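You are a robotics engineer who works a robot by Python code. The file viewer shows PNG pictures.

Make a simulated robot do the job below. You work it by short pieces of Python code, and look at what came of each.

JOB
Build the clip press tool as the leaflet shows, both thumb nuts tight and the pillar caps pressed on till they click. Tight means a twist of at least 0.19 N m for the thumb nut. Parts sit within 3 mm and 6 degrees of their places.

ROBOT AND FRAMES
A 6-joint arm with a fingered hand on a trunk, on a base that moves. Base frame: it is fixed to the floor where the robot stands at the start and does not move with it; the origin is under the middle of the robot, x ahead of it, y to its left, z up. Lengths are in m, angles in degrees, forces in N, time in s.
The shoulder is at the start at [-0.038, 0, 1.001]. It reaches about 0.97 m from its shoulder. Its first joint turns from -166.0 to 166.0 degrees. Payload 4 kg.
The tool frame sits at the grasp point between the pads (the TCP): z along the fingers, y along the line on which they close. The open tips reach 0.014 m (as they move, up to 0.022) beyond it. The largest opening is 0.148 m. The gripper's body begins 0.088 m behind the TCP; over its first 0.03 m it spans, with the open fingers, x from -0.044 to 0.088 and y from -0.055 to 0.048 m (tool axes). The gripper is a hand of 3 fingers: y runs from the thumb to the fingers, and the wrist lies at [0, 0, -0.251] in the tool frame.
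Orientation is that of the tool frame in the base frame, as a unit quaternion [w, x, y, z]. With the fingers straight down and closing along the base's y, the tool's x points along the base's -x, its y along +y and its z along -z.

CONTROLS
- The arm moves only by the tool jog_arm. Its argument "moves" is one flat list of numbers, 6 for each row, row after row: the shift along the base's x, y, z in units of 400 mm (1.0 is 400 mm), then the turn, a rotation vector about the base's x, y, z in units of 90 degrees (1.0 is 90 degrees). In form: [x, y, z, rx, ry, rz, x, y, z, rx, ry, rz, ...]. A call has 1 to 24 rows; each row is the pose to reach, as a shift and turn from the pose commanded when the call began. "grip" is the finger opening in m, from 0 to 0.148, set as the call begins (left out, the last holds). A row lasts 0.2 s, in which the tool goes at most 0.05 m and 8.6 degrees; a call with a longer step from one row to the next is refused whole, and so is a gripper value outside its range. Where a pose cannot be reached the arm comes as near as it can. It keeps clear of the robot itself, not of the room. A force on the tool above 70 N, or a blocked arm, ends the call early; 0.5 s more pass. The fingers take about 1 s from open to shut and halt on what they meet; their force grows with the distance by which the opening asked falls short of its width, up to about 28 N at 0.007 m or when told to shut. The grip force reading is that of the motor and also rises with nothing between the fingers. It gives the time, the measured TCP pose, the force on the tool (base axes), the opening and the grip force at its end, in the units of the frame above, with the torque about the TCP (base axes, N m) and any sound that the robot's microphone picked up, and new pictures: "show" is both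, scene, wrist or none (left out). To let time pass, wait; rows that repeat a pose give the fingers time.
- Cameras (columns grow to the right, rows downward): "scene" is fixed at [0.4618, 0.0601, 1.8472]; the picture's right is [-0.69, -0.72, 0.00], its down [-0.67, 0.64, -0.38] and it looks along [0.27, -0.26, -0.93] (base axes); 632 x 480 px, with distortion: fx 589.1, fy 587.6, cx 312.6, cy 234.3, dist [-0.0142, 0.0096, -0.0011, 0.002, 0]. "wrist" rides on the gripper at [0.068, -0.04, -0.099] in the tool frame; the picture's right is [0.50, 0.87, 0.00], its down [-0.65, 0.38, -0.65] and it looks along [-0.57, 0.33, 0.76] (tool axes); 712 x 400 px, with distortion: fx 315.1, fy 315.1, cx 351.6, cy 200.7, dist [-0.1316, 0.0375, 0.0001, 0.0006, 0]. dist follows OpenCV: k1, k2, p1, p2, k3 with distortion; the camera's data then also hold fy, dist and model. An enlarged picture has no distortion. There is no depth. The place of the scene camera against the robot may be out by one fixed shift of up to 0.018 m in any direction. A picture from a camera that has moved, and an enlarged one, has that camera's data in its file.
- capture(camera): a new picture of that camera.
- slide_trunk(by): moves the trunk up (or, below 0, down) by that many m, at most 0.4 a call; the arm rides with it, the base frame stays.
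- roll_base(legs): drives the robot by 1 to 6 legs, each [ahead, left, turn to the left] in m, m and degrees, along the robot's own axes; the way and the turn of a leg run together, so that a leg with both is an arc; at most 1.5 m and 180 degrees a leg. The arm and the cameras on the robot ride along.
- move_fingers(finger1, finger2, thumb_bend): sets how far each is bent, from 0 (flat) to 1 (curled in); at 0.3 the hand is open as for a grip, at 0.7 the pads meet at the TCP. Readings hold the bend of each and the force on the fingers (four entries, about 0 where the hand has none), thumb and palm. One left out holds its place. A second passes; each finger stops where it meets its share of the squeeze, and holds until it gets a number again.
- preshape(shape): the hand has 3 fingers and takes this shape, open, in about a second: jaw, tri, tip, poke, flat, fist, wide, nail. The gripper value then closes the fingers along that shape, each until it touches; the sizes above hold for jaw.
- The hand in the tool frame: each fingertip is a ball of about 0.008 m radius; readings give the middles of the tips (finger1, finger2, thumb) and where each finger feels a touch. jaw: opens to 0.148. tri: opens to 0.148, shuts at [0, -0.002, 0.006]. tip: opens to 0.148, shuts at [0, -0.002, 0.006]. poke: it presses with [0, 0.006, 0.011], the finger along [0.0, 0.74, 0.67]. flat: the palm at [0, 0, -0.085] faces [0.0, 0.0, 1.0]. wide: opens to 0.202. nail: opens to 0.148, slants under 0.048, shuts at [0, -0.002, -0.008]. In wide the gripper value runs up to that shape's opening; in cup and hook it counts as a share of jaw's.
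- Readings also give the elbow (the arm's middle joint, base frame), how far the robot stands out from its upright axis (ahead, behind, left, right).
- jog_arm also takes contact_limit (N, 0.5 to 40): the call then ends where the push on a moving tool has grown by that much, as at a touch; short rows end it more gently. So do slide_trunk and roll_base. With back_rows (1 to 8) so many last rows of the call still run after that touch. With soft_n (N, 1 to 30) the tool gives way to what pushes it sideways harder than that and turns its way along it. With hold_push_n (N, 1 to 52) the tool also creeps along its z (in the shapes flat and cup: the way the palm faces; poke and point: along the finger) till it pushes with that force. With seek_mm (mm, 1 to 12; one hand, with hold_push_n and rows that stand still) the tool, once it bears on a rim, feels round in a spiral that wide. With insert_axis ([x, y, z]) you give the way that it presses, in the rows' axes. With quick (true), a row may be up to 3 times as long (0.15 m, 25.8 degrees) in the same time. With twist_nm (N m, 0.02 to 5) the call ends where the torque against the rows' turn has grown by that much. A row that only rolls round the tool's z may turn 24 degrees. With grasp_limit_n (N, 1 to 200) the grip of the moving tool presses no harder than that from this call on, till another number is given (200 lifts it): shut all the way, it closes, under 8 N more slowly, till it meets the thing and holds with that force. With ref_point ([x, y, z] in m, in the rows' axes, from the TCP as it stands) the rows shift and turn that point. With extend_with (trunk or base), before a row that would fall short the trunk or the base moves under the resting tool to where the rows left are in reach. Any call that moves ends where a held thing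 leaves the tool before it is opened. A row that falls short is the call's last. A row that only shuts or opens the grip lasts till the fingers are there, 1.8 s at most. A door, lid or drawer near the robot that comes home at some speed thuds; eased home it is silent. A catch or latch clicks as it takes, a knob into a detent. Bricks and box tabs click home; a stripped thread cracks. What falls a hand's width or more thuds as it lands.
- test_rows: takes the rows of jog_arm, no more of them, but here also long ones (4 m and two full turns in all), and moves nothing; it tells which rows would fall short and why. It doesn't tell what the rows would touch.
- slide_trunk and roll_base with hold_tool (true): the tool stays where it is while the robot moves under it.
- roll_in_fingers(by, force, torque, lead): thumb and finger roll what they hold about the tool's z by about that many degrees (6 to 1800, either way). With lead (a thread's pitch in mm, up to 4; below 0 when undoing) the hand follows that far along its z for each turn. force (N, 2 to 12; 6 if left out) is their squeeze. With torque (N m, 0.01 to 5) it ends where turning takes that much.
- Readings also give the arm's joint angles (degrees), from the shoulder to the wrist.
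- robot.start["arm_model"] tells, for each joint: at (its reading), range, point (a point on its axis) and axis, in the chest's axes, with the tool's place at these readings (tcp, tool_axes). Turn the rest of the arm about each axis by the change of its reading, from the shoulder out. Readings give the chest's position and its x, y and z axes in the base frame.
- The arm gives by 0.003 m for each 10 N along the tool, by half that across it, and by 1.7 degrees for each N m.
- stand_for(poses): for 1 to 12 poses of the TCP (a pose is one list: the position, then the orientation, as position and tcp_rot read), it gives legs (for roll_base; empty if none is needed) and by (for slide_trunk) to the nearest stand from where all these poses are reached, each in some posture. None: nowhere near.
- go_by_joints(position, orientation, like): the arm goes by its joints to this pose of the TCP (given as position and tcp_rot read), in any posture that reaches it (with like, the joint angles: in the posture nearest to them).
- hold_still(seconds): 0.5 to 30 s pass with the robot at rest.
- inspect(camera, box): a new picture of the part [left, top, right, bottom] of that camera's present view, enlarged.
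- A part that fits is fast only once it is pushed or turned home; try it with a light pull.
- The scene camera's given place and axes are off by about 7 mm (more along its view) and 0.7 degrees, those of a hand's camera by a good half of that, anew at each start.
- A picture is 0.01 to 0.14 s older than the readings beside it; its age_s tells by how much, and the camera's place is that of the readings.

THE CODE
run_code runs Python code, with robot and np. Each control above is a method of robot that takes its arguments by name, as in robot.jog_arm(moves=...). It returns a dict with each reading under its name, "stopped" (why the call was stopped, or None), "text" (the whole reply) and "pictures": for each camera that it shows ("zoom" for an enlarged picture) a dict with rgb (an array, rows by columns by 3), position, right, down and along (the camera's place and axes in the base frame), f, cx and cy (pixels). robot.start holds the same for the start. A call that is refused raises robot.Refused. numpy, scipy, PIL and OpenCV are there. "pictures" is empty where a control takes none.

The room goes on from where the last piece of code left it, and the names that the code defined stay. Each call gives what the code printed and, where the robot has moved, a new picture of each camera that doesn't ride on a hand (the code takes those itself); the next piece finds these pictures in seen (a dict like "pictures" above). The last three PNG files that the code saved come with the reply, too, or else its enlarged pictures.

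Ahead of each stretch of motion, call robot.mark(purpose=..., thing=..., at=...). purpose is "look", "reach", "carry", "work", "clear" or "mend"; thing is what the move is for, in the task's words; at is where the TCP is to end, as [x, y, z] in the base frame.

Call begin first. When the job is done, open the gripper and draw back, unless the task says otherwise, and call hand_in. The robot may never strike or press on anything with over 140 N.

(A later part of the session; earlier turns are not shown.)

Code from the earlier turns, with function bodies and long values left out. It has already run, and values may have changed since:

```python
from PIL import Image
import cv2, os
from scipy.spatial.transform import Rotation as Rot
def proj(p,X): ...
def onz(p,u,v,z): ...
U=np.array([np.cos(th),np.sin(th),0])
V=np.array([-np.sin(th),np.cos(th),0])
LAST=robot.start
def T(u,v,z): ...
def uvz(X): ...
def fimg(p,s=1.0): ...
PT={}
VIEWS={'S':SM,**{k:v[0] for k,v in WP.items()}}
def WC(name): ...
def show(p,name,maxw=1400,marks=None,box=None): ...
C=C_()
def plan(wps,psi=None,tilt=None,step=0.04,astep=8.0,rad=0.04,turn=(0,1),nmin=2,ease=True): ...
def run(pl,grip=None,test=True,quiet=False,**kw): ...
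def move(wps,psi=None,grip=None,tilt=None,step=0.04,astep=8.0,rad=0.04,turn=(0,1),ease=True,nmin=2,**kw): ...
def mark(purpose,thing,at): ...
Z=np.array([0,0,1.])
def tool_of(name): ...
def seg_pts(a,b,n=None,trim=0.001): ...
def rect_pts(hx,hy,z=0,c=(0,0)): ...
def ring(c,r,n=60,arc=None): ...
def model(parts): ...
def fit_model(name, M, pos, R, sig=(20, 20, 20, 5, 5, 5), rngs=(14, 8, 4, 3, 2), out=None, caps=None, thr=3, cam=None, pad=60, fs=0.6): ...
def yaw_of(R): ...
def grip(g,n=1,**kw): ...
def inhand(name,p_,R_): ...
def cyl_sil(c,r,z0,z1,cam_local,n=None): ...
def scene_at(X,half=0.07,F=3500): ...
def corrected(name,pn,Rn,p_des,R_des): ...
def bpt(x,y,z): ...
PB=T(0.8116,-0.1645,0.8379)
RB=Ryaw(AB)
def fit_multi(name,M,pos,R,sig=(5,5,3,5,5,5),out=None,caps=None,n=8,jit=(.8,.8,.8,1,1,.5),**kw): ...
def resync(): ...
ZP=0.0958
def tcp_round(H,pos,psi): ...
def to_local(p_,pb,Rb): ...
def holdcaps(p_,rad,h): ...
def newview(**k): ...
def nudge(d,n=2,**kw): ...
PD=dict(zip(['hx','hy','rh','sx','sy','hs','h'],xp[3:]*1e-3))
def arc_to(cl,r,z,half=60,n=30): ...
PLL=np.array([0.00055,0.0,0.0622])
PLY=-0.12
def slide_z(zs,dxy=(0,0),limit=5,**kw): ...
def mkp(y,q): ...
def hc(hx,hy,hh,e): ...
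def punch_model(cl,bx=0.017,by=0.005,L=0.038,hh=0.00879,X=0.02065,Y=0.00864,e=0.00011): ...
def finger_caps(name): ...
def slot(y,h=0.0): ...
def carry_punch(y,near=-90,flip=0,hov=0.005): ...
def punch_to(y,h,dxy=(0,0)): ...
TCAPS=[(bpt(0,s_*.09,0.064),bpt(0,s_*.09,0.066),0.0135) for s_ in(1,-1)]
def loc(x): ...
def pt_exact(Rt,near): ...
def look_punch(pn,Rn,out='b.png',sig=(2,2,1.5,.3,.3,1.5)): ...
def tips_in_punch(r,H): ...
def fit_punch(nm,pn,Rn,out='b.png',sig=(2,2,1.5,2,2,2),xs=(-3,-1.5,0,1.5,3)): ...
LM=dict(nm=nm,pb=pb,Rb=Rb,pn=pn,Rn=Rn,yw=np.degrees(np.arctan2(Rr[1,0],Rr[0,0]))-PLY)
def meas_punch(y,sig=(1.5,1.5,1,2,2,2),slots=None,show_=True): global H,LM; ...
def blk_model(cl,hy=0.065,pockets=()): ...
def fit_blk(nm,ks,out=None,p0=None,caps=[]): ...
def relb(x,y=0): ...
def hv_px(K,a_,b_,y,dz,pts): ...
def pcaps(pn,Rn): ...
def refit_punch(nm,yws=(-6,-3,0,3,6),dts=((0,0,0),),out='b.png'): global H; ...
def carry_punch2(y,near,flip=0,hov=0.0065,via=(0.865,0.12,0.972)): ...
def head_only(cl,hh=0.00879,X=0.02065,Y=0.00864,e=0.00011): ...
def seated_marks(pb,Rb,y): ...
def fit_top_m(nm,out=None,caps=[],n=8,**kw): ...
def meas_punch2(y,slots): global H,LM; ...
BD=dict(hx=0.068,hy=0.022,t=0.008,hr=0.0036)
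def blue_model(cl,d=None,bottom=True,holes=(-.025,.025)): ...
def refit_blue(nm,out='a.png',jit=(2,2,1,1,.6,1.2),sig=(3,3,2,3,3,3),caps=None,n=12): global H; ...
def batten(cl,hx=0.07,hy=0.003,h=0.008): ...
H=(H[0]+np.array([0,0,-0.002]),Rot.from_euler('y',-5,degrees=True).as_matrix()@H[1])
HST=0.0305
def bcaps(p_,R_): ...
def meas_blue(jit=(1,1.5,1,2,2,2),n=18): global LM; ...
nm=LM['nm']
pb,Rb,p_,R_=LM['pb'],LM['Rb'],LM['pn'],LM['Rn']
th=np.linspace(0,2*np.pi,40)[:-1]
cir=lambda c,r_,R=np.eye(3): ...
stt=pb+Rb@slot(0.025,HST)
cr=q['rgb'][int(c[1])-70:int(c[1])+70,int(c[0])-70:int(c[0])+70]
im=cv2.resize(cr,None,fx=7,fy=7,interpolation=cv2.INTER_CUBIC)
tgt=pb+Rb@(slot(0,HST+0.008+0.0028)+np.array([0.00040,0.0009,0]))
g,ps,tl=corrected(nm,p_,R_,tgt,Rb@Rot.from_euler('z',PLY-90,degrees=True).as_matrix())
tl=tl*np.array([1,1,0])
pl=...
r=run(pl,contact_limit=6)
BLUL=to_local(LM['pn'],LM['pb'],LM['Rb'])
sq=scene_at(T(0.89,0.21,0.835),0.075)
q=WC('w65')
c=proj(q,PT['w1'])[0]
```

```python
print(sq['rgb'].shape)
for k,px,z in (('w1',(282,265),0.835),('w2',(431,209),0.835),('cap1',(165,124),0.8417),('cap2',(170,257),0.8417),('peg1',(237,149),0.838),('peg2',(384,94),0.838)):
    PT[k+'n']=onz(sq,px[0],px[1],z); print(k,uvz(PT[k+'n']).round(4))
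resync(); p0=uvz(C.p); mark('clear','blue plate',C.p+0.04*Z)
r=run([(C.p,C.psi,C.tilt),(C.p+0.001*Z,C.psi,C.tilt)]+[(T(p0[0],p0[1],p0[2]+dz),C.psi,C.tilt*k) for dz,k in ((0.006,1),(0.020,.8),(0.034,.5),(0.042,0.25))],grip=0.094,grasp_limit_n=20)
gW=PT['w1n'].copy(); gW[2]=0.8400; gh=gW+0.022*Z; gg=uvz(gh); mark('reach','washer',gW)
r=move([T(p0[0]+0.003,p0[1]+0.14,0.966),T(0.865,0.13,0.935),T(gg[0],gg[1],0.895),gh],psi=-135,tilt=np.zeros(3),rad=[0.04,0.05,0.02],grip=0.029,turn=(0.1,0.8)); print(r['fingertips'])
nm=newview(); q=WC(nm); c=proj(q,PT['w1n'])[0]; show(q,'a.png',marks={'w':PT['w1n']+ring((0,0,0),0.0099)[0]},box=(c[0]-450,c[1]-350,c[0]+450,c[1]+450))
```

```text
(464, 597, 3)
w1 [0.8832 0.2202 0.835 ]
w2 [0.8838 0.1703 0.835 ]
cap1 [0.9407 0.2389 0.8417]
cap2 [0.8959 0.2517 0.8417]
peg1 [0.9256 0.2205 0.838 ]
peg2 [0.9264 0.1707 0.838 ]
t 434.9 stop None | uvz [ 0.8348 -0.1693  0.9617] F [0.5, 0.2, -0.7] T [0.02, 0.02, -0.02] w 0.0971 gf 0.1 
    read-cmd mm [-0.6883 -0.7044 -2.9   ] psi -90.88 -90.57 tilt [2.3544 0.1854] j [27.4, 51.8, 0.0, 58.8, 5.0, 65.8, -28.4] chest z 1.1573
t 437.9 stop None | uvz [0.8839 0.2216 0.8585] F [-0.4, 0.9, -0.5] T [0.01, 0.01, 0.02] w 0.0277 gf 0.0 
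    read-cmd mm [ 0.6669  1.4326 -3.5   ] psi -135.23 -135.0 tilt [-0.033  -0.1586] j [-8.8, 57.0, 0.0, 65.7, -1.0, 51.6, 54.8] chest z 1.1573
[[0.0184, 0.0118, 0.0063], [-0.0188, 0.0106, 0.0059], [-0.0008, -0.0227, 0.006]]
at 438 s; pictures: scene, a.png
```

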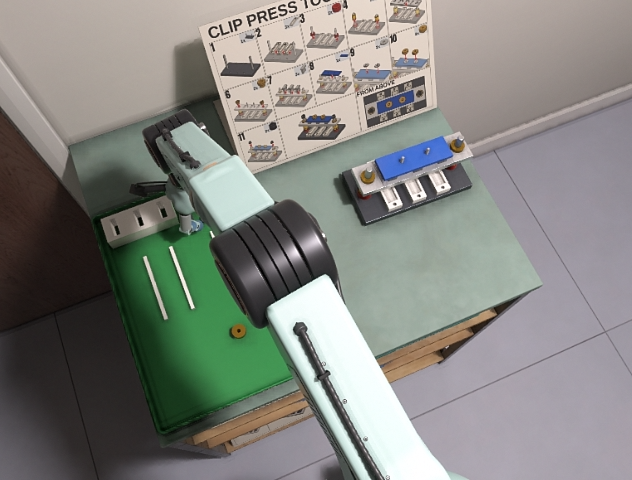

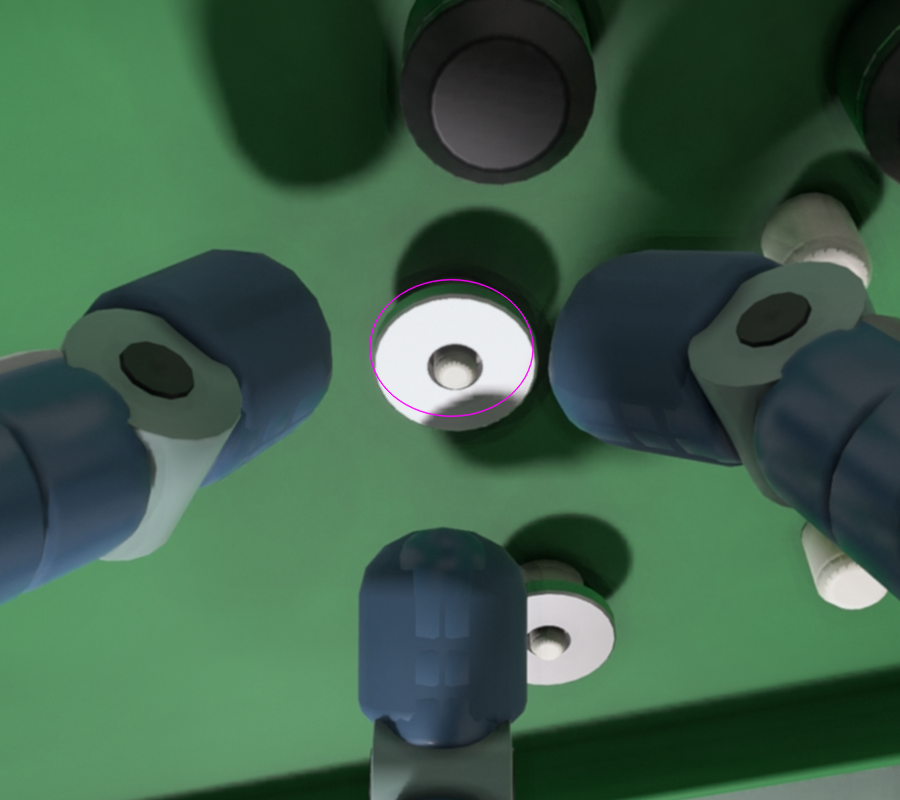

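```python
WD=dict(ro=0.0098,ri=0.0034,t=0.003)
def washer_model(cl,d=None):
    d=d or WD; return model([ring((0,0,0),d['ro'],70),ring((0,0,0),d['ri'],30),arc_to(cl,d['ro']+0.0002,-d['t'],60,24)])
cl=q['position']-PT['w1n']
for ro in (0.0096,0.0098,0.0100):
    print(ro,end=' '); pr,Rr=fit_multi(nm,washer_model(cl,dict(WD,ro=ro)),PT['w1n']+T(0,-0.002,0),np.eye(3),sig=(3,3,3,.1,.1,.01),out='b.png' if ro==0.0098 else None,jit=(1.2,1.2,0,0,0,0),n=7)
pr,Rr=fit_multi(nm,washer_model(cl),PT['w1n']+T(0,-0.002,0),np.eye(3),sig=(3,3,.3,.1,.1,.01),jit=(1.2,1.2,0,0,0,0),n=7); inhand(nm,pr,Rr); print(uvz(tool_of(nm)[0]))
```

```text
0.0096 score 0.95 fit w157 uvz [0.8835 0.2194 0.8374] dx [ 0.02  0.07  0.11 -0.   -0.01  0.  ] sd [0.11 0.32 0.51 0.1  0.1  0.01] n 110 med 0.21 inl 1.0
0.0098 score 0.97 fit w157 uvz [0.883  0.2177 0.8349] dx [-0.01 -0.03 -0.05 -0.   -0.   -0.  ] sd [0.11 0.32 0.5  0.1  0.1  0.01] n 110 med 0.21 inl 1.0
0.01 score 0.94 fit w157 uvz [0.8826 0.2161 0.8325] dx [-0.03 -0.09 -0.14 -0.   -0.01 -0.  ] sd [0.11 0.33 0.52 0.1  0.1  0.01] n 110 med 0.25 inl 0.96
score 0.97 fit w157 uvz [0.883  0.2177 0.835 ] dx [-0.   -0.   -0.01 -0.   -0.01  0.  ] sd [0.07 0.17 0.26 0.1  0.1  0.01] n 110 med 0.2 inl 1.0
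in hand mm [-1.7086  2.7805 24.8886] axis z in tool [0.1396 0.0471] yaw 22.99
[0.8822 0.2209 0.8599]
at 438 s; pictures: b.png
```

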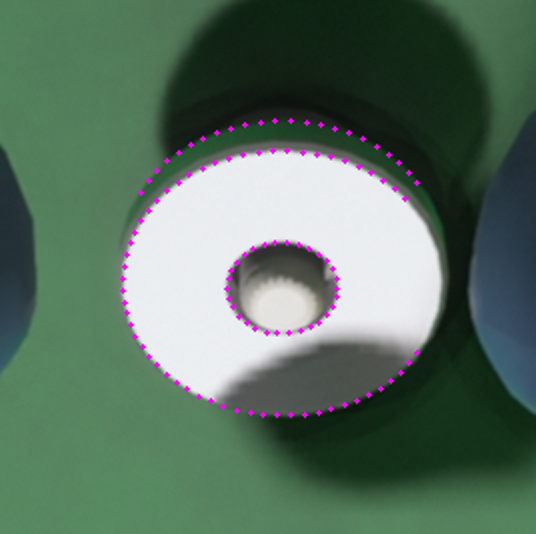

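```python
P,R=tool_of(nm); d=T(0.8831,0.2183,0)-P*np.array([1,1,0]); a=C.p.copy(); print(uvz(d)*1000)
r=run([(a+d*f-z*1e-3*Z,C.psi,C.tilt) for f,z in ((0.7,2),(1,6),(1,11),(1,15.5),(1,18),(1,19.3),(1,20.3),(1,21.3),(1,22.3),(1,23.3))],contact_limit=2.5); print(r['fingertips'],r['finger forces'],r.get('touch'))
nm=newview(); P,R=tool_of(nm); q=WC(nm); p0_=P+np.array([0,0,-0.0046])
for ro in (0.0096,0.0097,0.0098):
    print(ro,end=' '); pr,Rr=fit_multi(nm,washer_model(q['position']-p0_,dict(WD,ro=ro)),p0_,np.eye(3),sig=(3,3,3,.1,.1,.01),out='b.png' if ro==0.0098 else None,jit=(1.2,1.2,0,0,0,0),n=7); inhand(nm,pr,Rr)
```

```text
[ 0.8587 -2.5544  0.    ]
t 440.3 stop stopped in row 9: the force on the tool changed by as much as was asked; the commanded pose now lies on the row's line, as far along as the tool got | uvz [0.8826 0.2187 0.8395] F [0.4, -0.3, 0.2] T [-0.01, 0.01, -0.02] w 0.028 gf 0.0 
    stopped in row 9: the force on the tool changed by as much as was asked; the commanded pose now lies on the row's line, as far along as the tool got
[[0.0197, 0.0108, 0.0059], [-0.0188, 0.0106, 0.0059], [-0.0008, -0.0227, 0.006]] [0.1, 0.0, 0.0, 0.0, 0.1, 0.1] None
0.0096 score 0.96 fit w158 uvz [0.8831 0.2193 0.8363] dx [ 0.01  0.02  0.03 -0.01  0.    0.  ] sd [0.07 0.23 0.3  0.1  0.1  0.01] n 124 med 0.23 inl 1.0
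in hand mm [ 1.8333 -1.0341  3.5457] axis z in tool [0.2376 0.0296] yaw 23.04
0.0097 score 0.97 fit w158 uvz [0.8829 0.2185 0.8352] dx [ 0.    0.01  0.02 -0.01  0.    0.  ] sd [0.07 0.22 0.3  0.1  0.1  0.01] n 124 med 0.19 inl 1.0
in hand mm [ 1.0905 -0.6244  4.6281] axis z in tool [0.2354 0.0291] yaw 23.04
0.0098 score 0.97 fit w158 uvz [0.8827 0.2177 0.8342] dx [ 0.    0.   -0.   -0.01  0.   -0.  ] sd [0.07 0.23 0.3  0.1  0.1  0.01] n 124 med 0.15 inl 1.0
in hand mm [ 0.3601 -0.2202  5.6952] axis z in tool [0.2336 0.0298] yaw 23.04
at 440 s; pictures: scene, b.png
```

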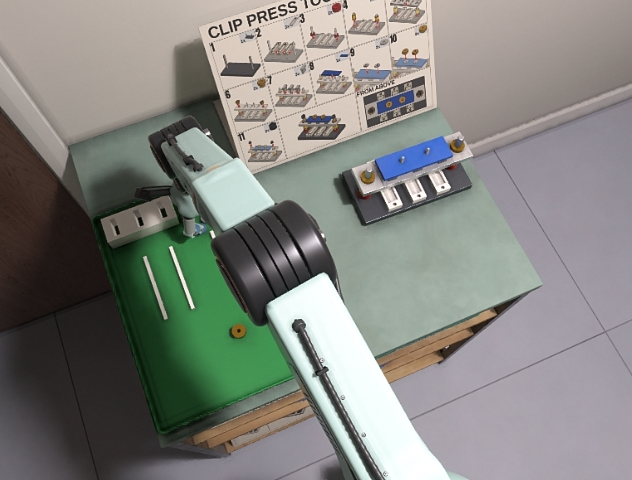

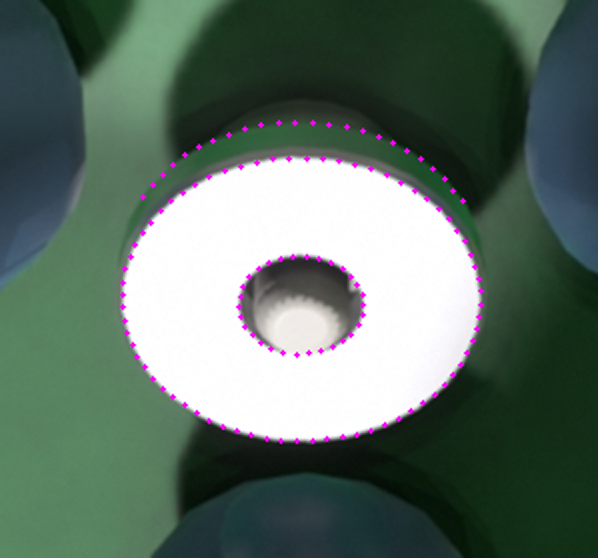

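```python
WD['ro']=0.0097; resync()
r=grip(0.0,n=2,grasp_limit_n=8)
def refit_washer(nm,out='b.png',zs=1.5,ts=4):
    global H
    P,R=tool_of(nm); q=WC(nm); p_,R_=P+R@H[0],R@H[1]
    p_,R_=fit_multi(nm,washer_model(R_.T@(q['position']-p_)),p_,R_,sig=(3,3,zs,ts,ts,.01),out=out,jit=(.7,.7,.5,1,1,0),n=9); H=inhand(nm,p_,R_); return p_,R_
H=(np.array([0.001,-0.0006,0.0046]),R.T)
nm=newview(); pr,Rr=refit_washer(nm); print(tips_in_punch(LAST,H))
```

```text
t 441.2 stop None | uvz [0.8826 0.2189 0.84  ] F [-0.2, 0.8, 1.1] T [0.01, -0.01, -0.01] w 0.0138 gf 6.1 
    tips [[0.0148, 0.0089, 0.0074], [-0.0142, 0.007, 0.0071], [-0.0006, -0.0168, 0.0073]] ff [1.4, 2.2, 0.0, 0.0, 1.9] touch [[0.0091, 0.0064, 0.0084], [-0.0093, 0.0045, 0.0118], [0.0003, -0.011, 0.0079]]
score 0.95 fit w159 uvz [0.883  0.2188 0.8343] dx [ 0.02  0.08  0.11  0.06 -0.1  -0.  ] sd [0.19 0.65 0.84 1.07 0.99 0.01] n 62 med 0.22 inl 0.98
in hand mm [0.2334 0.3152 5.3118] axis z in tool [-0.1108  0.1393] yaw 23.03
[[ 16.8  -2.2  -2.1]
 [-10.7 -11.8  -1.7]
 [ -7.5  15.4  -2. ]]
at 441 s; pictures: scene, b.png
```

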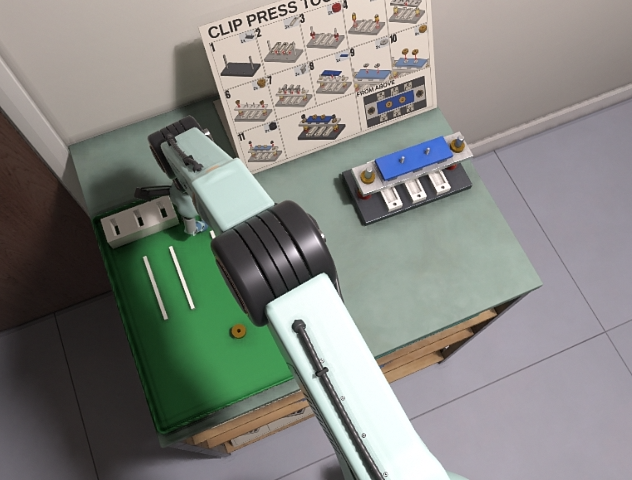

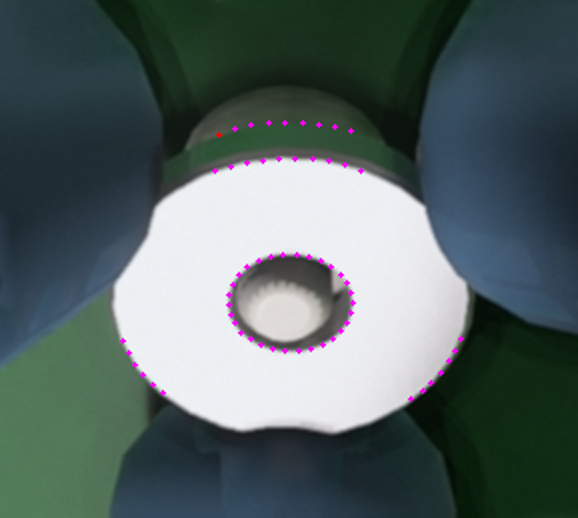

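```python
a=C.p.copy(); mark('carry','washer',bpt(*slot(-0.025,0.0335)))
r=run([(a+z*1e-3*Z,C.psi,C.tilt) for z in (0.3,1.5,4,9,16,22)]); print(r['fingertips'],r['finger forces'],r.get('touch'))
nm=newview(); pr,Rr=refit_washer(nm); print(tips_in_punch(LAST,H))
```

```text
t 442.9 stop None | uvz [0.8835 0.2181 0.8598] F [0.1, 0.2, -0.5] T [-0.01, 0.04, 0.02] w 0.0125 gf 7.9 
    read-cmd mm [ 0.8903 -0.6144 -1.7   ] psi -135.23 -135.23 tilt [ 0.0298 -0.2544] j [-8.5, 56.8, 0.0, 65.7, -0.9, 51.7, 54.4] chest z 1.1573
[[0.0141, 0.0081, 0.0062], [-0.0134, 0.0076, 0.0059], [0.0004, -0.0138, 0.0054]] [8.3, 7.7, 0.1, 0.0, 8.7, 0.0] [[0.0093, 0.0052, 0.0062], [-0.0079, 0.0047, 0.0059], [-0.0001, -0.0094, 0.0054]]
score 0.93 fit w160 uvz [0.8836 0.2168 0.8549] dx [ 0.01  0.05  0.07 -0.11 -0.1   0.  ] sd [0.22 0.81 1.05 1.39 1.56 0.01] n 41 med 0.2 inl 0.95
in hand mm [-0.5117  1.4742  5.8506] axis z in tool [ 1.5991 -1.2431] yaw 23.06
[[ 16.   -0.4  -0.1]
 [ -9.5 -10.7  -0.5]
 [ -5.2  14.4   0.8]]
at 443 s; pictures: scene, b.png
```

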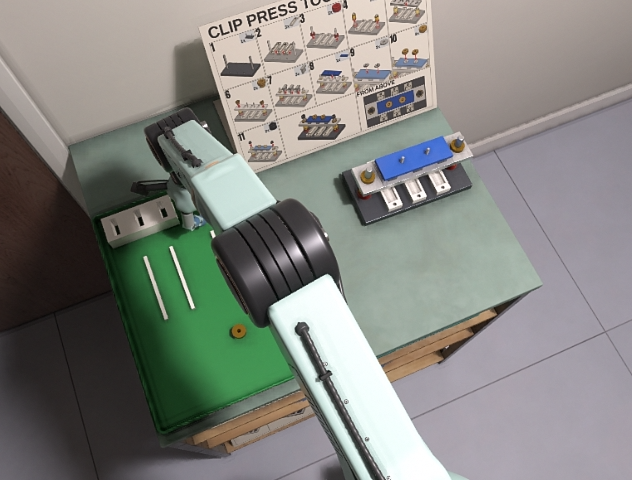

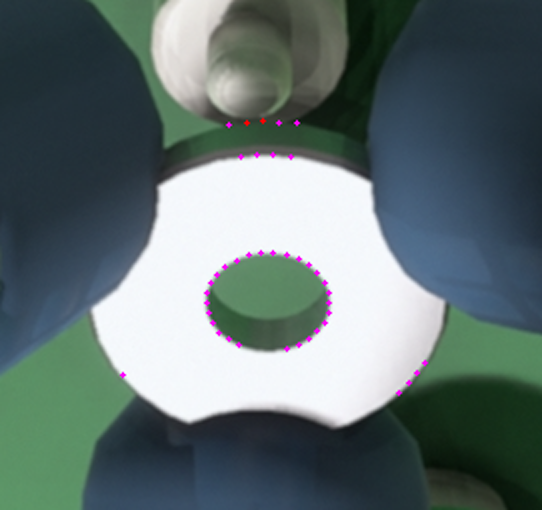

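```python
def arc_az(a0,a1,r,z,n=14):
    th=np.radians(np.linspace(a0,a1,n)); return np.stack([r*np.cos(th),r*np.sin(th),z+0*th],1),np.stack([-np.sin(th),np.cos(th),0*th],1)
def washer_in_hand(nm,out='b.png',half=21):
    # model in tool-like axes (z up = -tool z); gaps between fingers at tool azimuth 90,210,330
    global H
    P,R=tool_of(nm); q=WC(nm); fimg(VIEWS[nm]); q['_f1.0']=VIEWS[nm]['_f1.0']; Rm=R@np.diag([1,-1,-1.]); d=WD
    M=model([arc_az(-a-half,-a+half,d['ro'],0,16) for a in (90,210,330)]+[ring((0,0,0),d['ri'],30),arc_az(30-18,30+18,0.0100,-d['t']+0.0002,10),arc_az(210-45,210+45,d['ri']-0.0001,-d['t'],12)])
    p_,R_=P+R@H[0],Rm
    for it in range(2): p_,R_=fit_model(nm,M,p_,Rm,sig=(3,3,3,3,3,.01),rngs=(4,3,2),cam=q,out=out,fs=0.5)
    H=inhand(nm,p_,R_); return p_,R_
pr,Rr=washer_in_hand(nm)
```

```text
fit w160 uvz [0.8837 0.2171 0.8553] dx [ 0.07  0.3   0.41 -1.8   0.37 -0.  ] sd [0.13 0.46 0.57 0.74 0.67 0.01] n 100 med 0.21 inl 0.95
fit w160 uvz [0.8837 0.2172 0.8554] dx [ 0.01  0.04  0.04 -1.74  0.4  -0.  ] sd [0.13 0.45 0.57 0.74 0.66 0.01] n 100 med 0.24 inl 0.95
in hand mm [-0.2123  1.2909  5.397 ] axis z in tool [ 1.5052 -0.9538] yaw 0.0
at 443 s; pictures: b.png
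```

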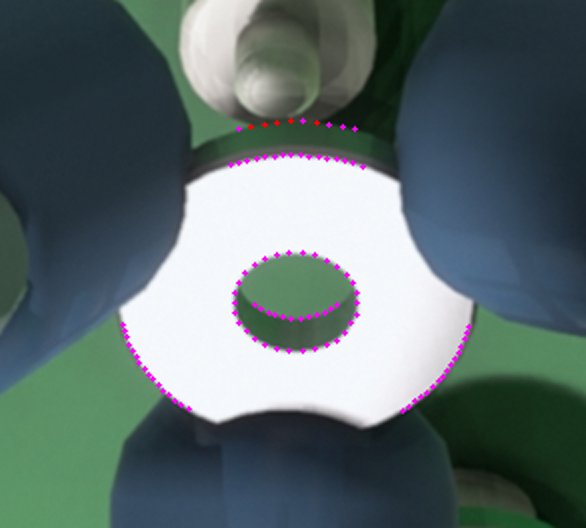

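```python
def carry_stud(y,htop,psi,thing,hend,via=(0.865,0.11,0.950),lim=None,z0=None):
    g=tcp_round(H,bpt(*slot(y,htop)),psi); mark('carry',thing,tcp_round(H,bpt(*slot(y,hend)),psi)); u_,v_,z_=uvz(g); p0=uvz(C.p)
    zt=max(0.962,z_+0.012)
    pl=plan([T(p0[0],p0[1]-0.004,z0 or 0.885),T(*via),T(u_+0.003,-0.045,zt),T(u_,v_,zt-0.003),g+0.002*Z],psi,np.zeros(3),rad=[0.015,0.06,0.04,0.012],step=0.04,turn=(0.1,0.85))
    print([uvz(p[0]).round(3).tolist() for p in pl])
    return run(pl+[(g,psi,np.zeros(3))],**({'grasp_limit_n':lim} if lim else {}))
r=carry_stud(-0.025,HST+0.003+0.0055,-135,'washer',HST-0.003,lim=6); print(r['fingertips'],r['finger forces'])
nm=newview(); q=WC(nm); pr,Rr=washer_in_hand(nm)
def bluecaps(): return bcaps(bpt(*(BLUL)),RB@Rot.from_euler('z',90,degrees=True).as_matrix())
pb,Rb=fit_top_m(nm,'a.png',caps=bluecaps()+holdcaps(pr,0.012,0.003),slots=())
print('>> bottom rel stud top',((to_local(pr-0.003*Rr[:,2],pb,Rb)-slot(-0.025,HST))*1000).round(2)); show(q,'c.png')
```

```text
[[0.882, 0.214, 0.881], [0.877, 0.183, 0.904], [0.872, 0.15, 0.925], [0.864, 0.115, 0.941], [0.854, 0.078, 0.951], [0.842, 0.04, 0.955], [0.83, 0.003, 0.958], [0.819, -0.035, 0.961], [0.813, -0.074, 0.961], [0.812, -0.114, 0.961], [0.812, -0.153, 0.96], [0.811, -0.184, 0.957], [0.811, -0.188, 0.946]]
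t 446.0 stop None | uvz [ 0.8108 -0.1908  0.9447] F [-0.3, 0.5, -0.1] T [-0.02, -0.03, 0.01] w 0.0119 gf 5.6 
    read-cmd mm [ 0.0159 -2.3841  0.203 ] psi -135.23 -135 tilt [ 0.0628 -0.0958] j [29.2, 50.2, 0.0, 65.3, 3.1, 59.7, 14.7] chest z 1.1573
[[0.013, 0.0073, 0.0068], [-0.0119, 0.0064, 0.0051], [0.0004, -0.0138, 0.0054]] [5.8, 4.5, 0.1, 0.1, 5.3, 0.0]
fit w161 uvz [ 0.8122 -0.19    0.9419] dx [ 0.12  1.08  2.67 -2.65 -0.4  -0.  ] sd [0.18 0.6  0.74 0.94 1.02 0.01] n 100 med 0.44 inl 0.74
fit w161 uvz [ 0.8116 -0.1918  0.9401] dx [-0.6  -1.82 -1.75 -2.04 -0.79 -0.  ] sd [0.17 0.54 0.67 0.99 0.92 0.01] n 100 med 0.41 inl 0.85
in hand mm [-1.0755  1.4888  4.4817] axis z in tool [ 0.8725 -2.003 ] yaw 0.01
score 0.78 fit w161 uvz [ 0.8133 -0.1635  0.8392] dx [ 0.07 -0.13 -0.14 -0.05 -0.03 -0.04] sd [0.13 0.57 0.47 0.11 0.11 0.04] n 108 med 0.42 inl 0.81
>> bottom rel stud top [-1.35 -3.61  5.24]
at 446 s; pictures: scene, b.png, a.png, c.png
```

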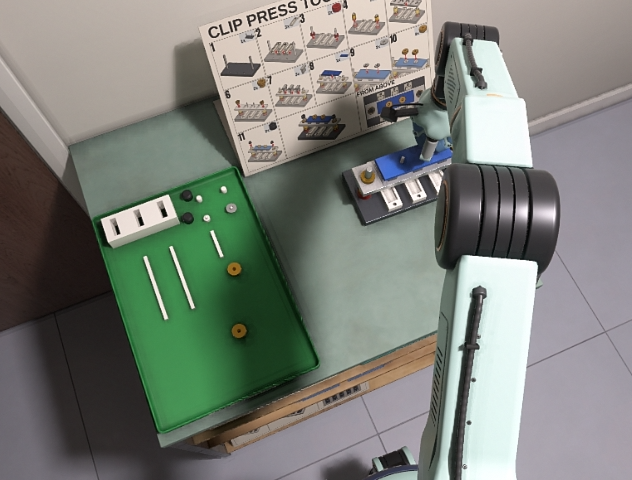

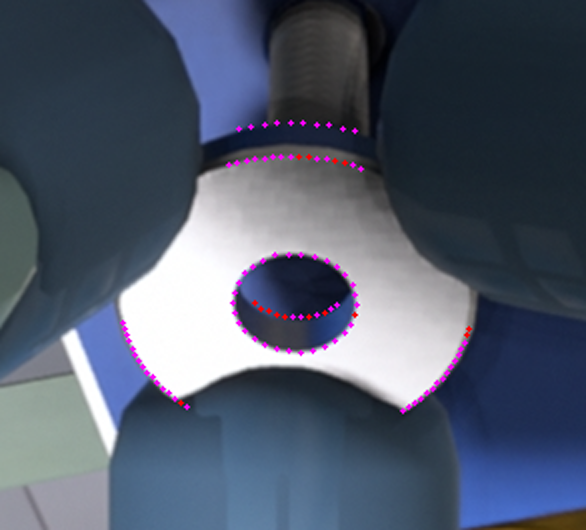

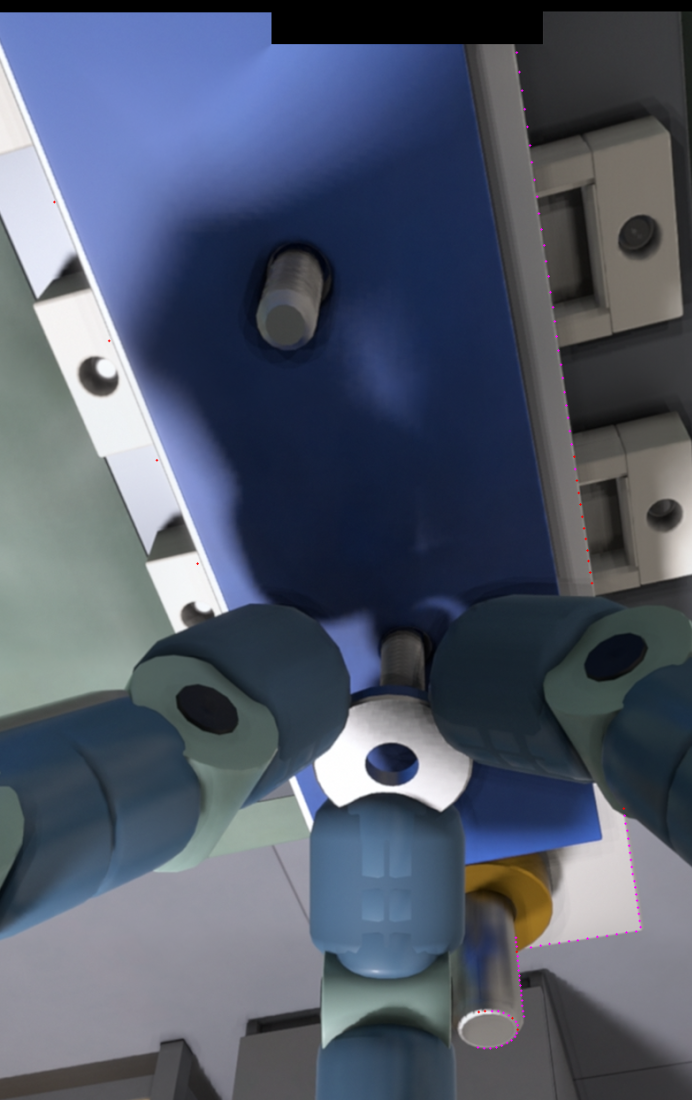

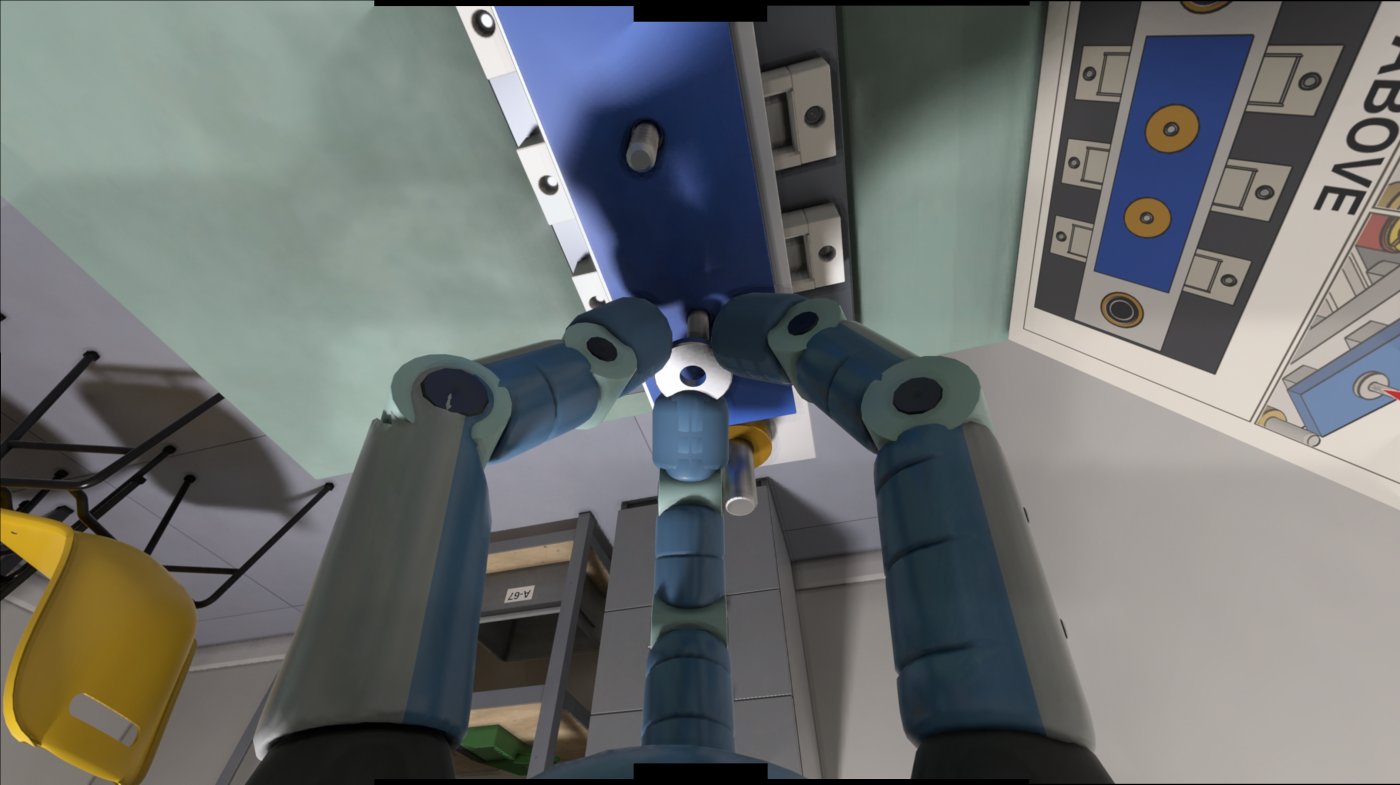

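```python
print(len(TCAPS))
RBLU=RB@Rot.from_euler('z',PLY-90,degrees=True).as_matrix()
p_=pb+Rb@BLUL; R_=Rb@RB.T@RBLU
pbl,Rbl=fit_multi(nm,blue_model(R_.T@(q['position']-p_),holes=(),bottom=False),p_,R_,sig=(2,2,2,.12,.12,1),n=9,out='a.png',jit=(1,1,1,0,0,.3),caps=holdcaps(pr,0.012,0.003))
print((to_local(pbl,pb,Rb)*1000).round(2),yaw_of(Rbl)-yaw_of(Rb))
def stud_model(cl,c=(0,0),top=True,z0=-0.0125,z1=-0.0015):
    return ([ring((c[0],c[1],0),0.0021,24)] if top else [])+cyl_sil(c,0.003,z0,z1,cl,n=14)
sL=pb+Rb@slot(0.025,HST)
sl,_=fit_multi(nm,model(stud_model(q['position']-sL)),sL,np.eye(3),sig=(2,2,.01,.01,.01,.01),n=7,out='b.png',jit=(.7,.7,0,0,0,0))
print('left stud local',((to_local(sl,pb,Rb)-slot(0.025,HST))*1000).round(2))
```

```text
2
score 0.91 fit w161 uvz [ 0.8143 -0.1654  0.9168] dx [-0.01 -0.1  -0.04  0.04  0.01  0.01] sd [0.04 0.24 0.15 0.11 0.12 0.05] n 160 med 0.25 inl 0.91
[ 1.09 -2.02 77.65] -89.59482513804464
score 0.75 fit w161 uvz [ 0.8142 -0.1408  0.9318] dx [-0. -0.  0.  0. -0.  0.] sd [0.05 0.07 0.01 0.01 0.01 0.01] n 52 med 0.45 inl 0.75
left stud local [-0.15 -2.42 -0.  ]
at 446 s; pictures: a.png, b.png
```

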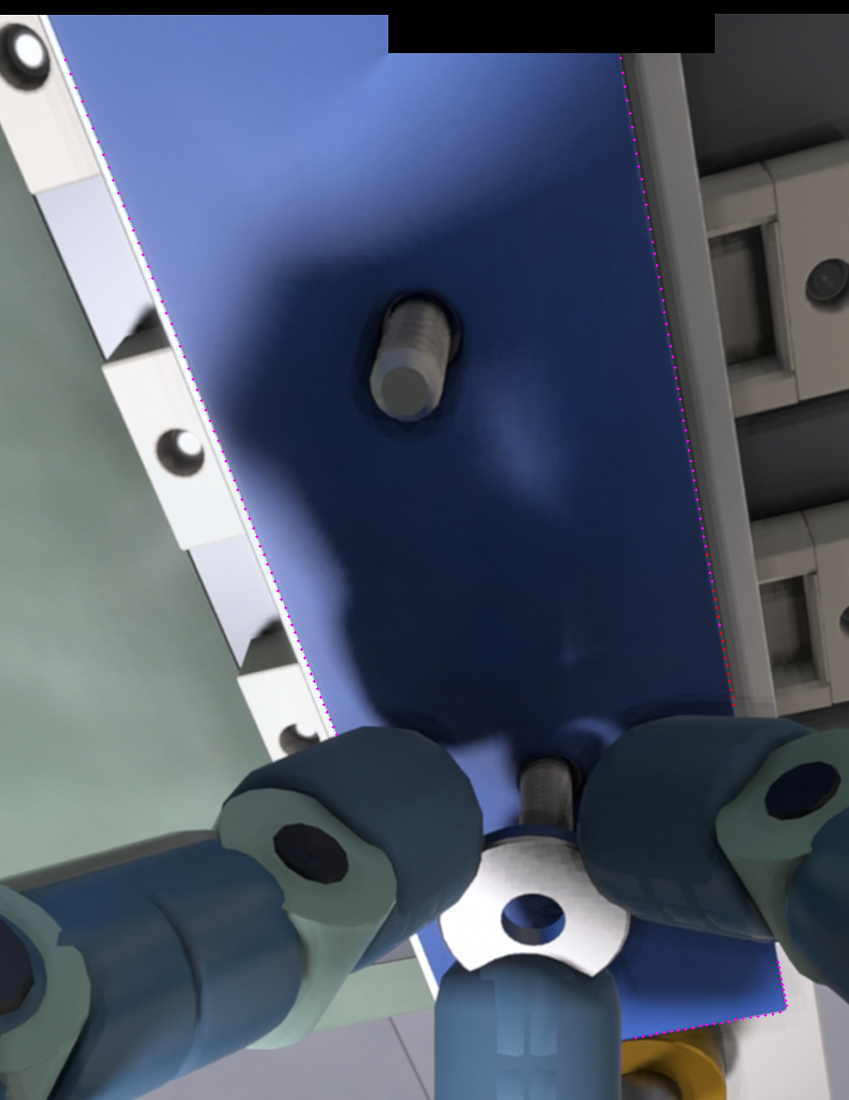

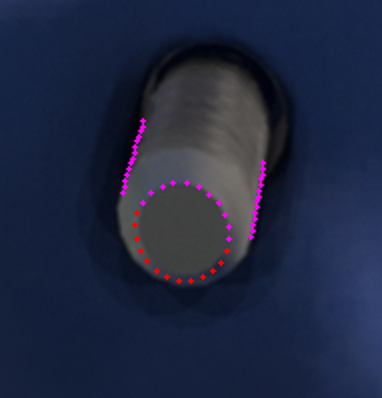

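```python
BL0=np.array([0.00105,0.0,0.0792]); BLYAW=0.3
def asm_parts(cl,studs=(1,-1),pil=(1,-1),bl=None,byaw=None,sil=(),pp=True):
    bl=BL0 if bl is None else bl; Rz=Rot.from_euler('z',90+(BLYAW if byaw is None else byaw),degrees=True).as_matrix()
    parts=[(bl+a@Rz.T,b@Rz.T) for a,b in rect_pts(BD['hx'],BD['hy'],0)]
    for s_ in studs:
        c=slot(s_*.025,HST); parts+=[(a+np.array([0,0,c[2]]),b) for a,b in stud_model(cl,c[:2],z1=-0.002)]
    for s_ in sil:
        c=slot(s_*.025,HST); parts+=[(a+np.array([0,0,c[2]]),b) for a,b in stud_model(cl,c[:2],top=False,z1=-0.007)]
    for s_ in pil:
        parts+=cyl_sil((0,s_*.09),0.006,0.073,ZP-0.002,cl,20); parts.append(ring((0,s_*.09,ZP),0.0049,30))
    if pp:
        Rp=Rot.from_euler('z',PLY,degrees=True).as_matrix()
        for s_ in (1,-1):
            for a,b in (seg_pts((-PD['hx'] if 'hx' in PD else -.025,s_*PD.get('hy',.11),0),(PD.get('hx',.025),s_*PD.get('hy',.11),0),24),): parts.append((PLL+a@Rp.T,b@Rp.T))
    return parts
print(PD)
def fit_asm(nm,out='a.png',caps=[],n=10,**kw):
    q=WC(nm); M=model(asm_parts(RB.T@(q['position']-PB),**kw))
    return fit_multi(nm,M,PB,RB,sig=(2.5,2.5,2.5,.12,.12,.15),out=out,jit=(1.2,1.2,1,0,0,0),caps=caps,n=n)
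for by in (-0.0005,0,0.0005):
    pb,Rb=fit_asm(nm,caps=holdcaps(pr,0.011,0.003),studs=(1,),sil=(-1,),pil=(-1,),bl=BL0+np.array([0,by,0]),pp=False)
    print('>> bottom rel stud top',((to_local(pr-0.003*Rr[:,2],pb,Rb)-slot(-0.025,HST))*1000).round(2))
```

```text
{'hx': np.float64(0.027921870052824996), 'hy': np.float64(0.10985641173998238), 'rh': np.float64(0.009432977071868848), 'sx': 0.01755, 'sy': 0.00555, 'hs': 0.03, 'h': 0.0117}
score 0.7 fit w161 uvz [ 0.8131 -0.1651  0.8375] dx [-0.04  0.09  0.01  0.06  0.03 -0.03] sd [0.15 0.12 0.1  0.07 0.11 0.04] n 263 med 0.34 inl 0.69
>> bottom rel stud top [-1.47 -1.51  7.05]
score 0.74 fit w161 uvz [ 0.8132 -0.1654  0.8376] dx [ 0.02  0.03  0.03  0.01 -0.01 -0.02] sd [0.15 0.12 0.1  0.07 0.11 0.04] n 262 med 0.42 inl 0.73
>> bottom rel stud top [-1.43 -1.48  6.85]
score 0.71 fit w161 uvz [ 0.8134 -0.1657  0.8377] dx [ 0.07 -0.03 -0.   -0.02 -0.06 -0.01] sd [0.15 0.13 0.1  0.07 0.11 0.04] n 263 med 0.45 inl 0.69
>> bottom rel stud top [-1.4  -1.43  6.73]
at 446 s; pictures: a.png
```

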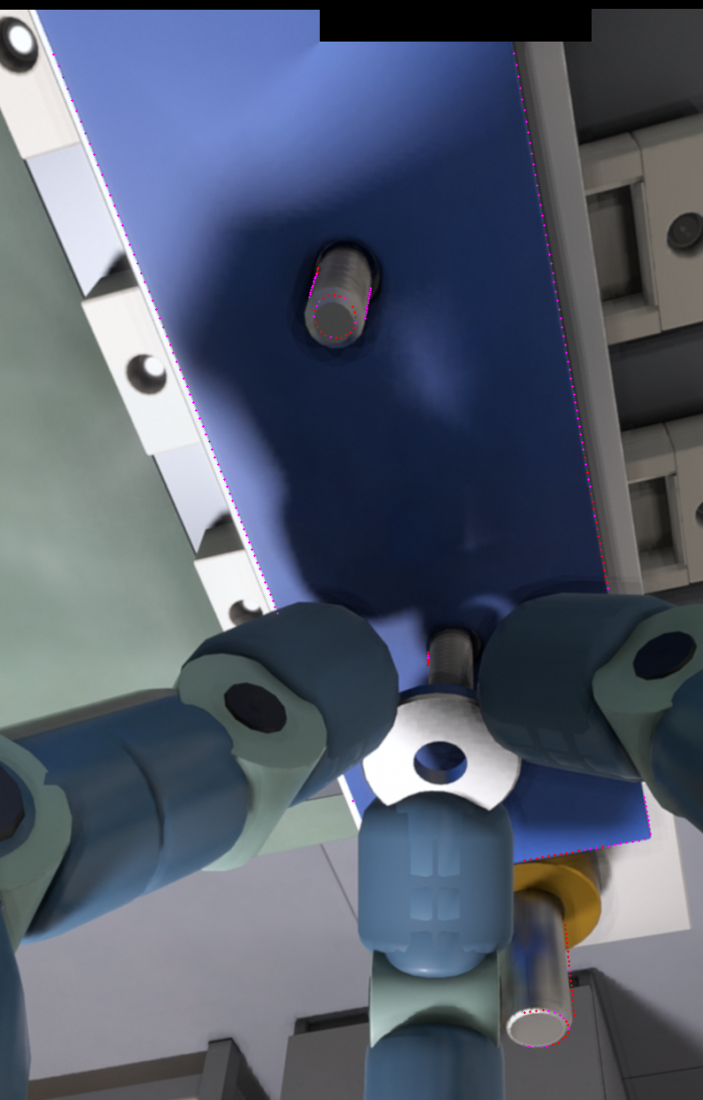

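```python
r=nudge((0.0014,0.0019,-0.0043),n=2)
def meas_washer(y,studs,sil,pil):
    global LM
    nm=newview(); q=WC(nm); pr,Rr=washer_in_hand(nm,out=None)
    pb,Rb=fit_asm(nm,caps=holdcaps(pr,0.011,0.003),studs=studs,sil=sil,pil=pil,pp=False)
    b=to_local(pr-0.003*Rr[:,2],pb,Rb)-slot(y,HST); print('>> bottom rel stud top',(b*1000).round(2),LAST['finger forces'],LAST['fingertips'])
    c=proj(q,pr)[0]; w=130; cr=q['rgb'][int(c[1])-w-40:int(c[1])+w-40,int(c[0])-w:int(c[0])+w]; im=cv2.resize(cr,None,fx=4,fy=4,interpolation=cv2.INTER_CUBIC)
    im=(255*(im/255.)**0.7).astype(np.uint8); stt=pb+Rb@slot(y,HST)
    for pts,col in ((cir(stt,0.0021),(255,0,0)),(cir(stt-0.001*Z,0.003),(255,128,0)),(cir(pr,0.0034,Rr),(255,0,255)),(cir(pr,WD['ro'],Rr),(255,0,255)),(cir(pr-0.003*Rr[:,2],0.0033,Rr),(0,255,0)),(cir(stt-0.0135*Z,0.003),(255,128,0))):
        for a_ in proj(q,pts): cv2.circle(im,(int((a_[0]-int(c[0])+w+.5)*4),int((a_[1]-int(c[1])+w+40+.5)*4)),1,col,-1)
    Image.fromarray(im).save('b.png'); LM=dict(nm=nm,pb=pb,Rb=Rb,pr=pr,Rr=Rr,b=b); return b
b=meas_washer(-0.025,(1,),(-1,),(-1,))
```

```text
t 446.7 stop None | uvz [ 0.813  -0.1875  0.941 ] F [1.5, 0.0, -0.4] T [-0.02, 0.01, -0.02] w 0.0119 gf 5.6 
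    read-cmd mm [ 0.7914 -0.8967  0.803 ] psi -135.23 -135 tilt [ 0.0628 -0.0958] j [28.9, 50.4, 0.0, 65.6, 3.0, 59.1, 15.1] chest z 1.1573
fit w162 uvz [ 0.8131 -0.1907  0.9361] dx [-0.13 -0.45 -0.64 -2.82 -0.31 -0.  ] sd [0.16 0.5  0.62 0.83 0.9  0.01] n 100 med 0.37 inl 0.89
fit w162 uvz [ 0.8131 -0.1907  0.9361] dx [ 0.    0.01  0.01 -2.84 -0.31 -0.  ] sd [0.16 0.5  0.62 0.83 0.89 0.01] n 100 med 0.36 inl 0.89
in hand mm [-1.4813  1.7186  5.1133] axis z in tool [ 1.7739 -2.2333] yaw 0.04
score 0.77 fit w162 uvz [ 0.8136 -0.1666  0.8386] dx [ 0.01  0.05  0.02  0.03 -0.01 -0.01] sd [0.15 0.12 0.1  0.07 0.11 0.04] n 260 med 0.3 inl 0.76
>> bottom rel stud top [-0.34  0.93  1.82] [5.7, 4.7, 0.1, 0.0, 5.2, 0.0] [[0.013, 0.0073, 0.0068], [-0.0119, 0.0064, 0.0051], [0.0004, -0.0138, 0.0054]]
at 447 s; pictures: scene, a.png, b.png
```

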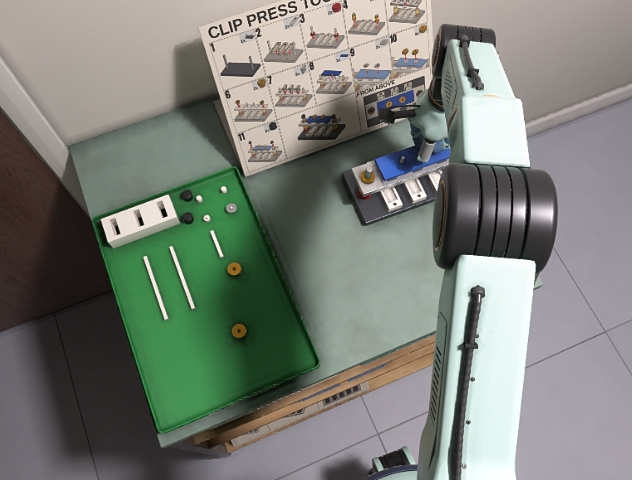

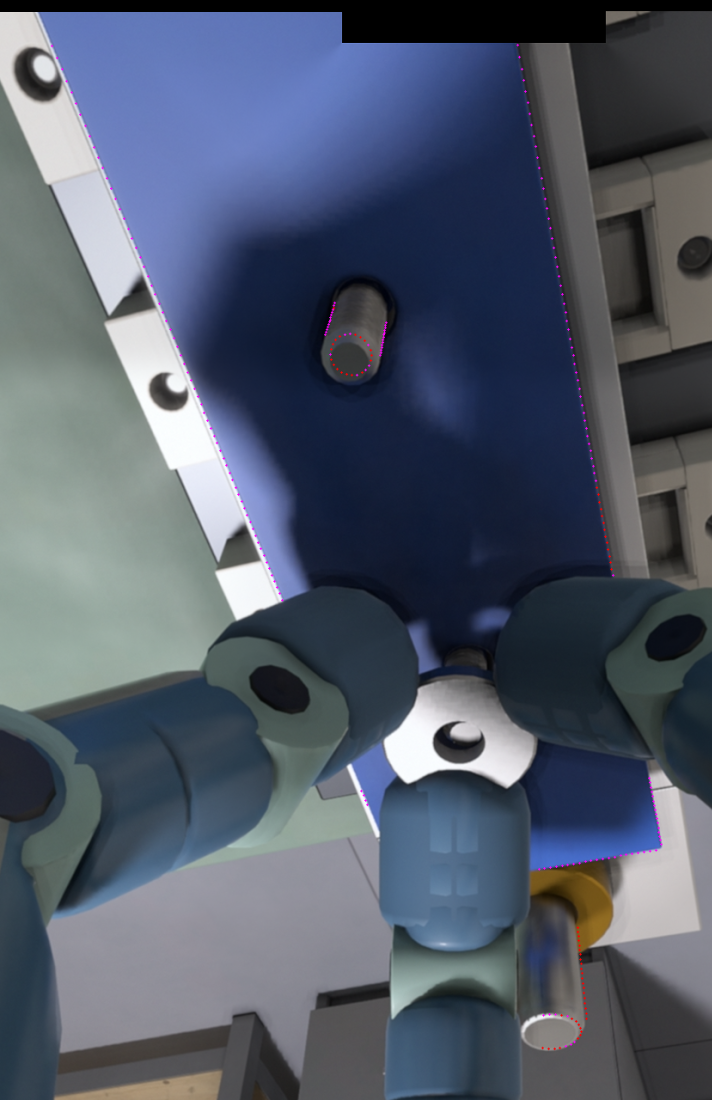

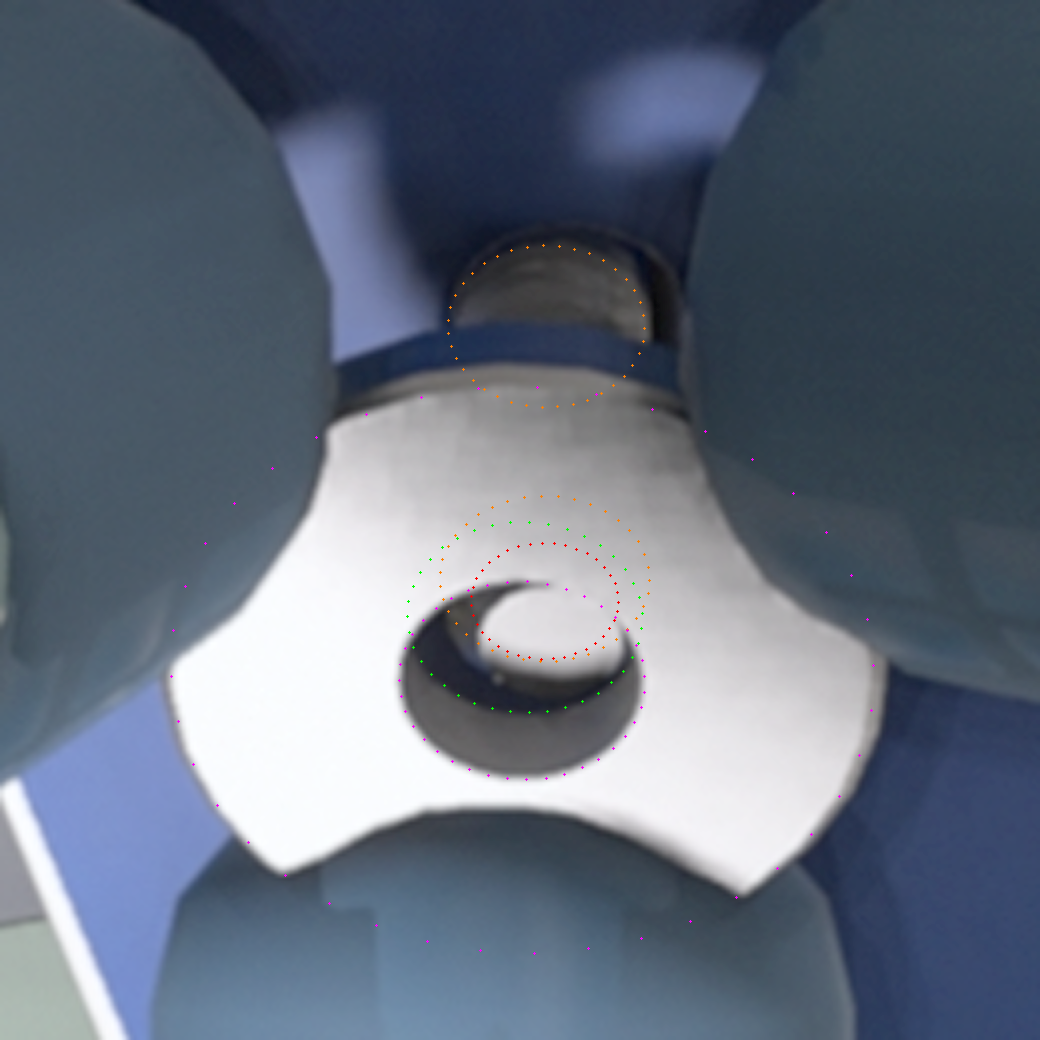

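```python
HST=0.0312
r=slide_z((0.0,1.0,2.0,3.2,5,6.4,7.2),dxy=(0.00045,-0.0010),limit=2)
b=meas_washer(-0.025,(1,),(),(-1,))
```

```text
t 448.4 stop None | uvz [ 0.8141 -0.1867  0.9333] F [0.2, 0.0, -0.2] T [-0.01, 0.01, 0.01] w 0.0118 gf 6.2 
    read-cmd mm [1.4598 0.8721 0.303 ] psi -135.23 -135 tilt [ 0.0628 -0.0958] j [28.9, 51.1, 0.0, 65.4, 3.1, 58.6, 15.0] chest z 1.1573
went mm 7.2 [5.8, 4.8, 0.0, 0.1, 5.4, 0.0] [[0.0134, 0.008, 0.0063], [-0.0119, 0.0064, 0.0051], [0.0004, -0.0138, 0.0054]]
fit w163 uvz [ 0.813  -0.1907  0.9277] dx [-0.17 -0.87 -0.35 -2.67 -0.53 -0.  ] sd [0.16 0.52 0.63 0.95 0.8  0.01] n 100 med 0.33 inl 0.8
fit w163 uvz [ 0.813  -0.1907  0.9277] dx [-0.01 -0.02 -0.03 -2.72 -0.49 -0.  ] sd [0.15 0.51 0.62 0.94 0.8  0.01] n 100 med 0.33 inl 0.82
in hand mm [-2.2338  2.2259  5.4986] axis z in tool [ 1.5679 -2.2735] yaw 0.03
score 0.72 fit w163 uvz [ 0.8128 -0.1651  0.8374] dx [ 0.05  0.03  0.01  0.02 -0.04 -0.01] sd [0.15 0.12 0.09 0.07 0.11 0.03] n 267 med 0.56 inl 0.73
>> bottom rel stud top [ 0.4  -0.68 -6.1 ] [5.8, 4.8, 0.0, 0.1, 5.4, 0.0] [[0.0134, 0.008, 0.0063], [-0.0119, 0.0064, 0.0051], [0.0004, -0.0138, 0.0054]]
at 448 s; pictures: scene, a.png, b.png
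```

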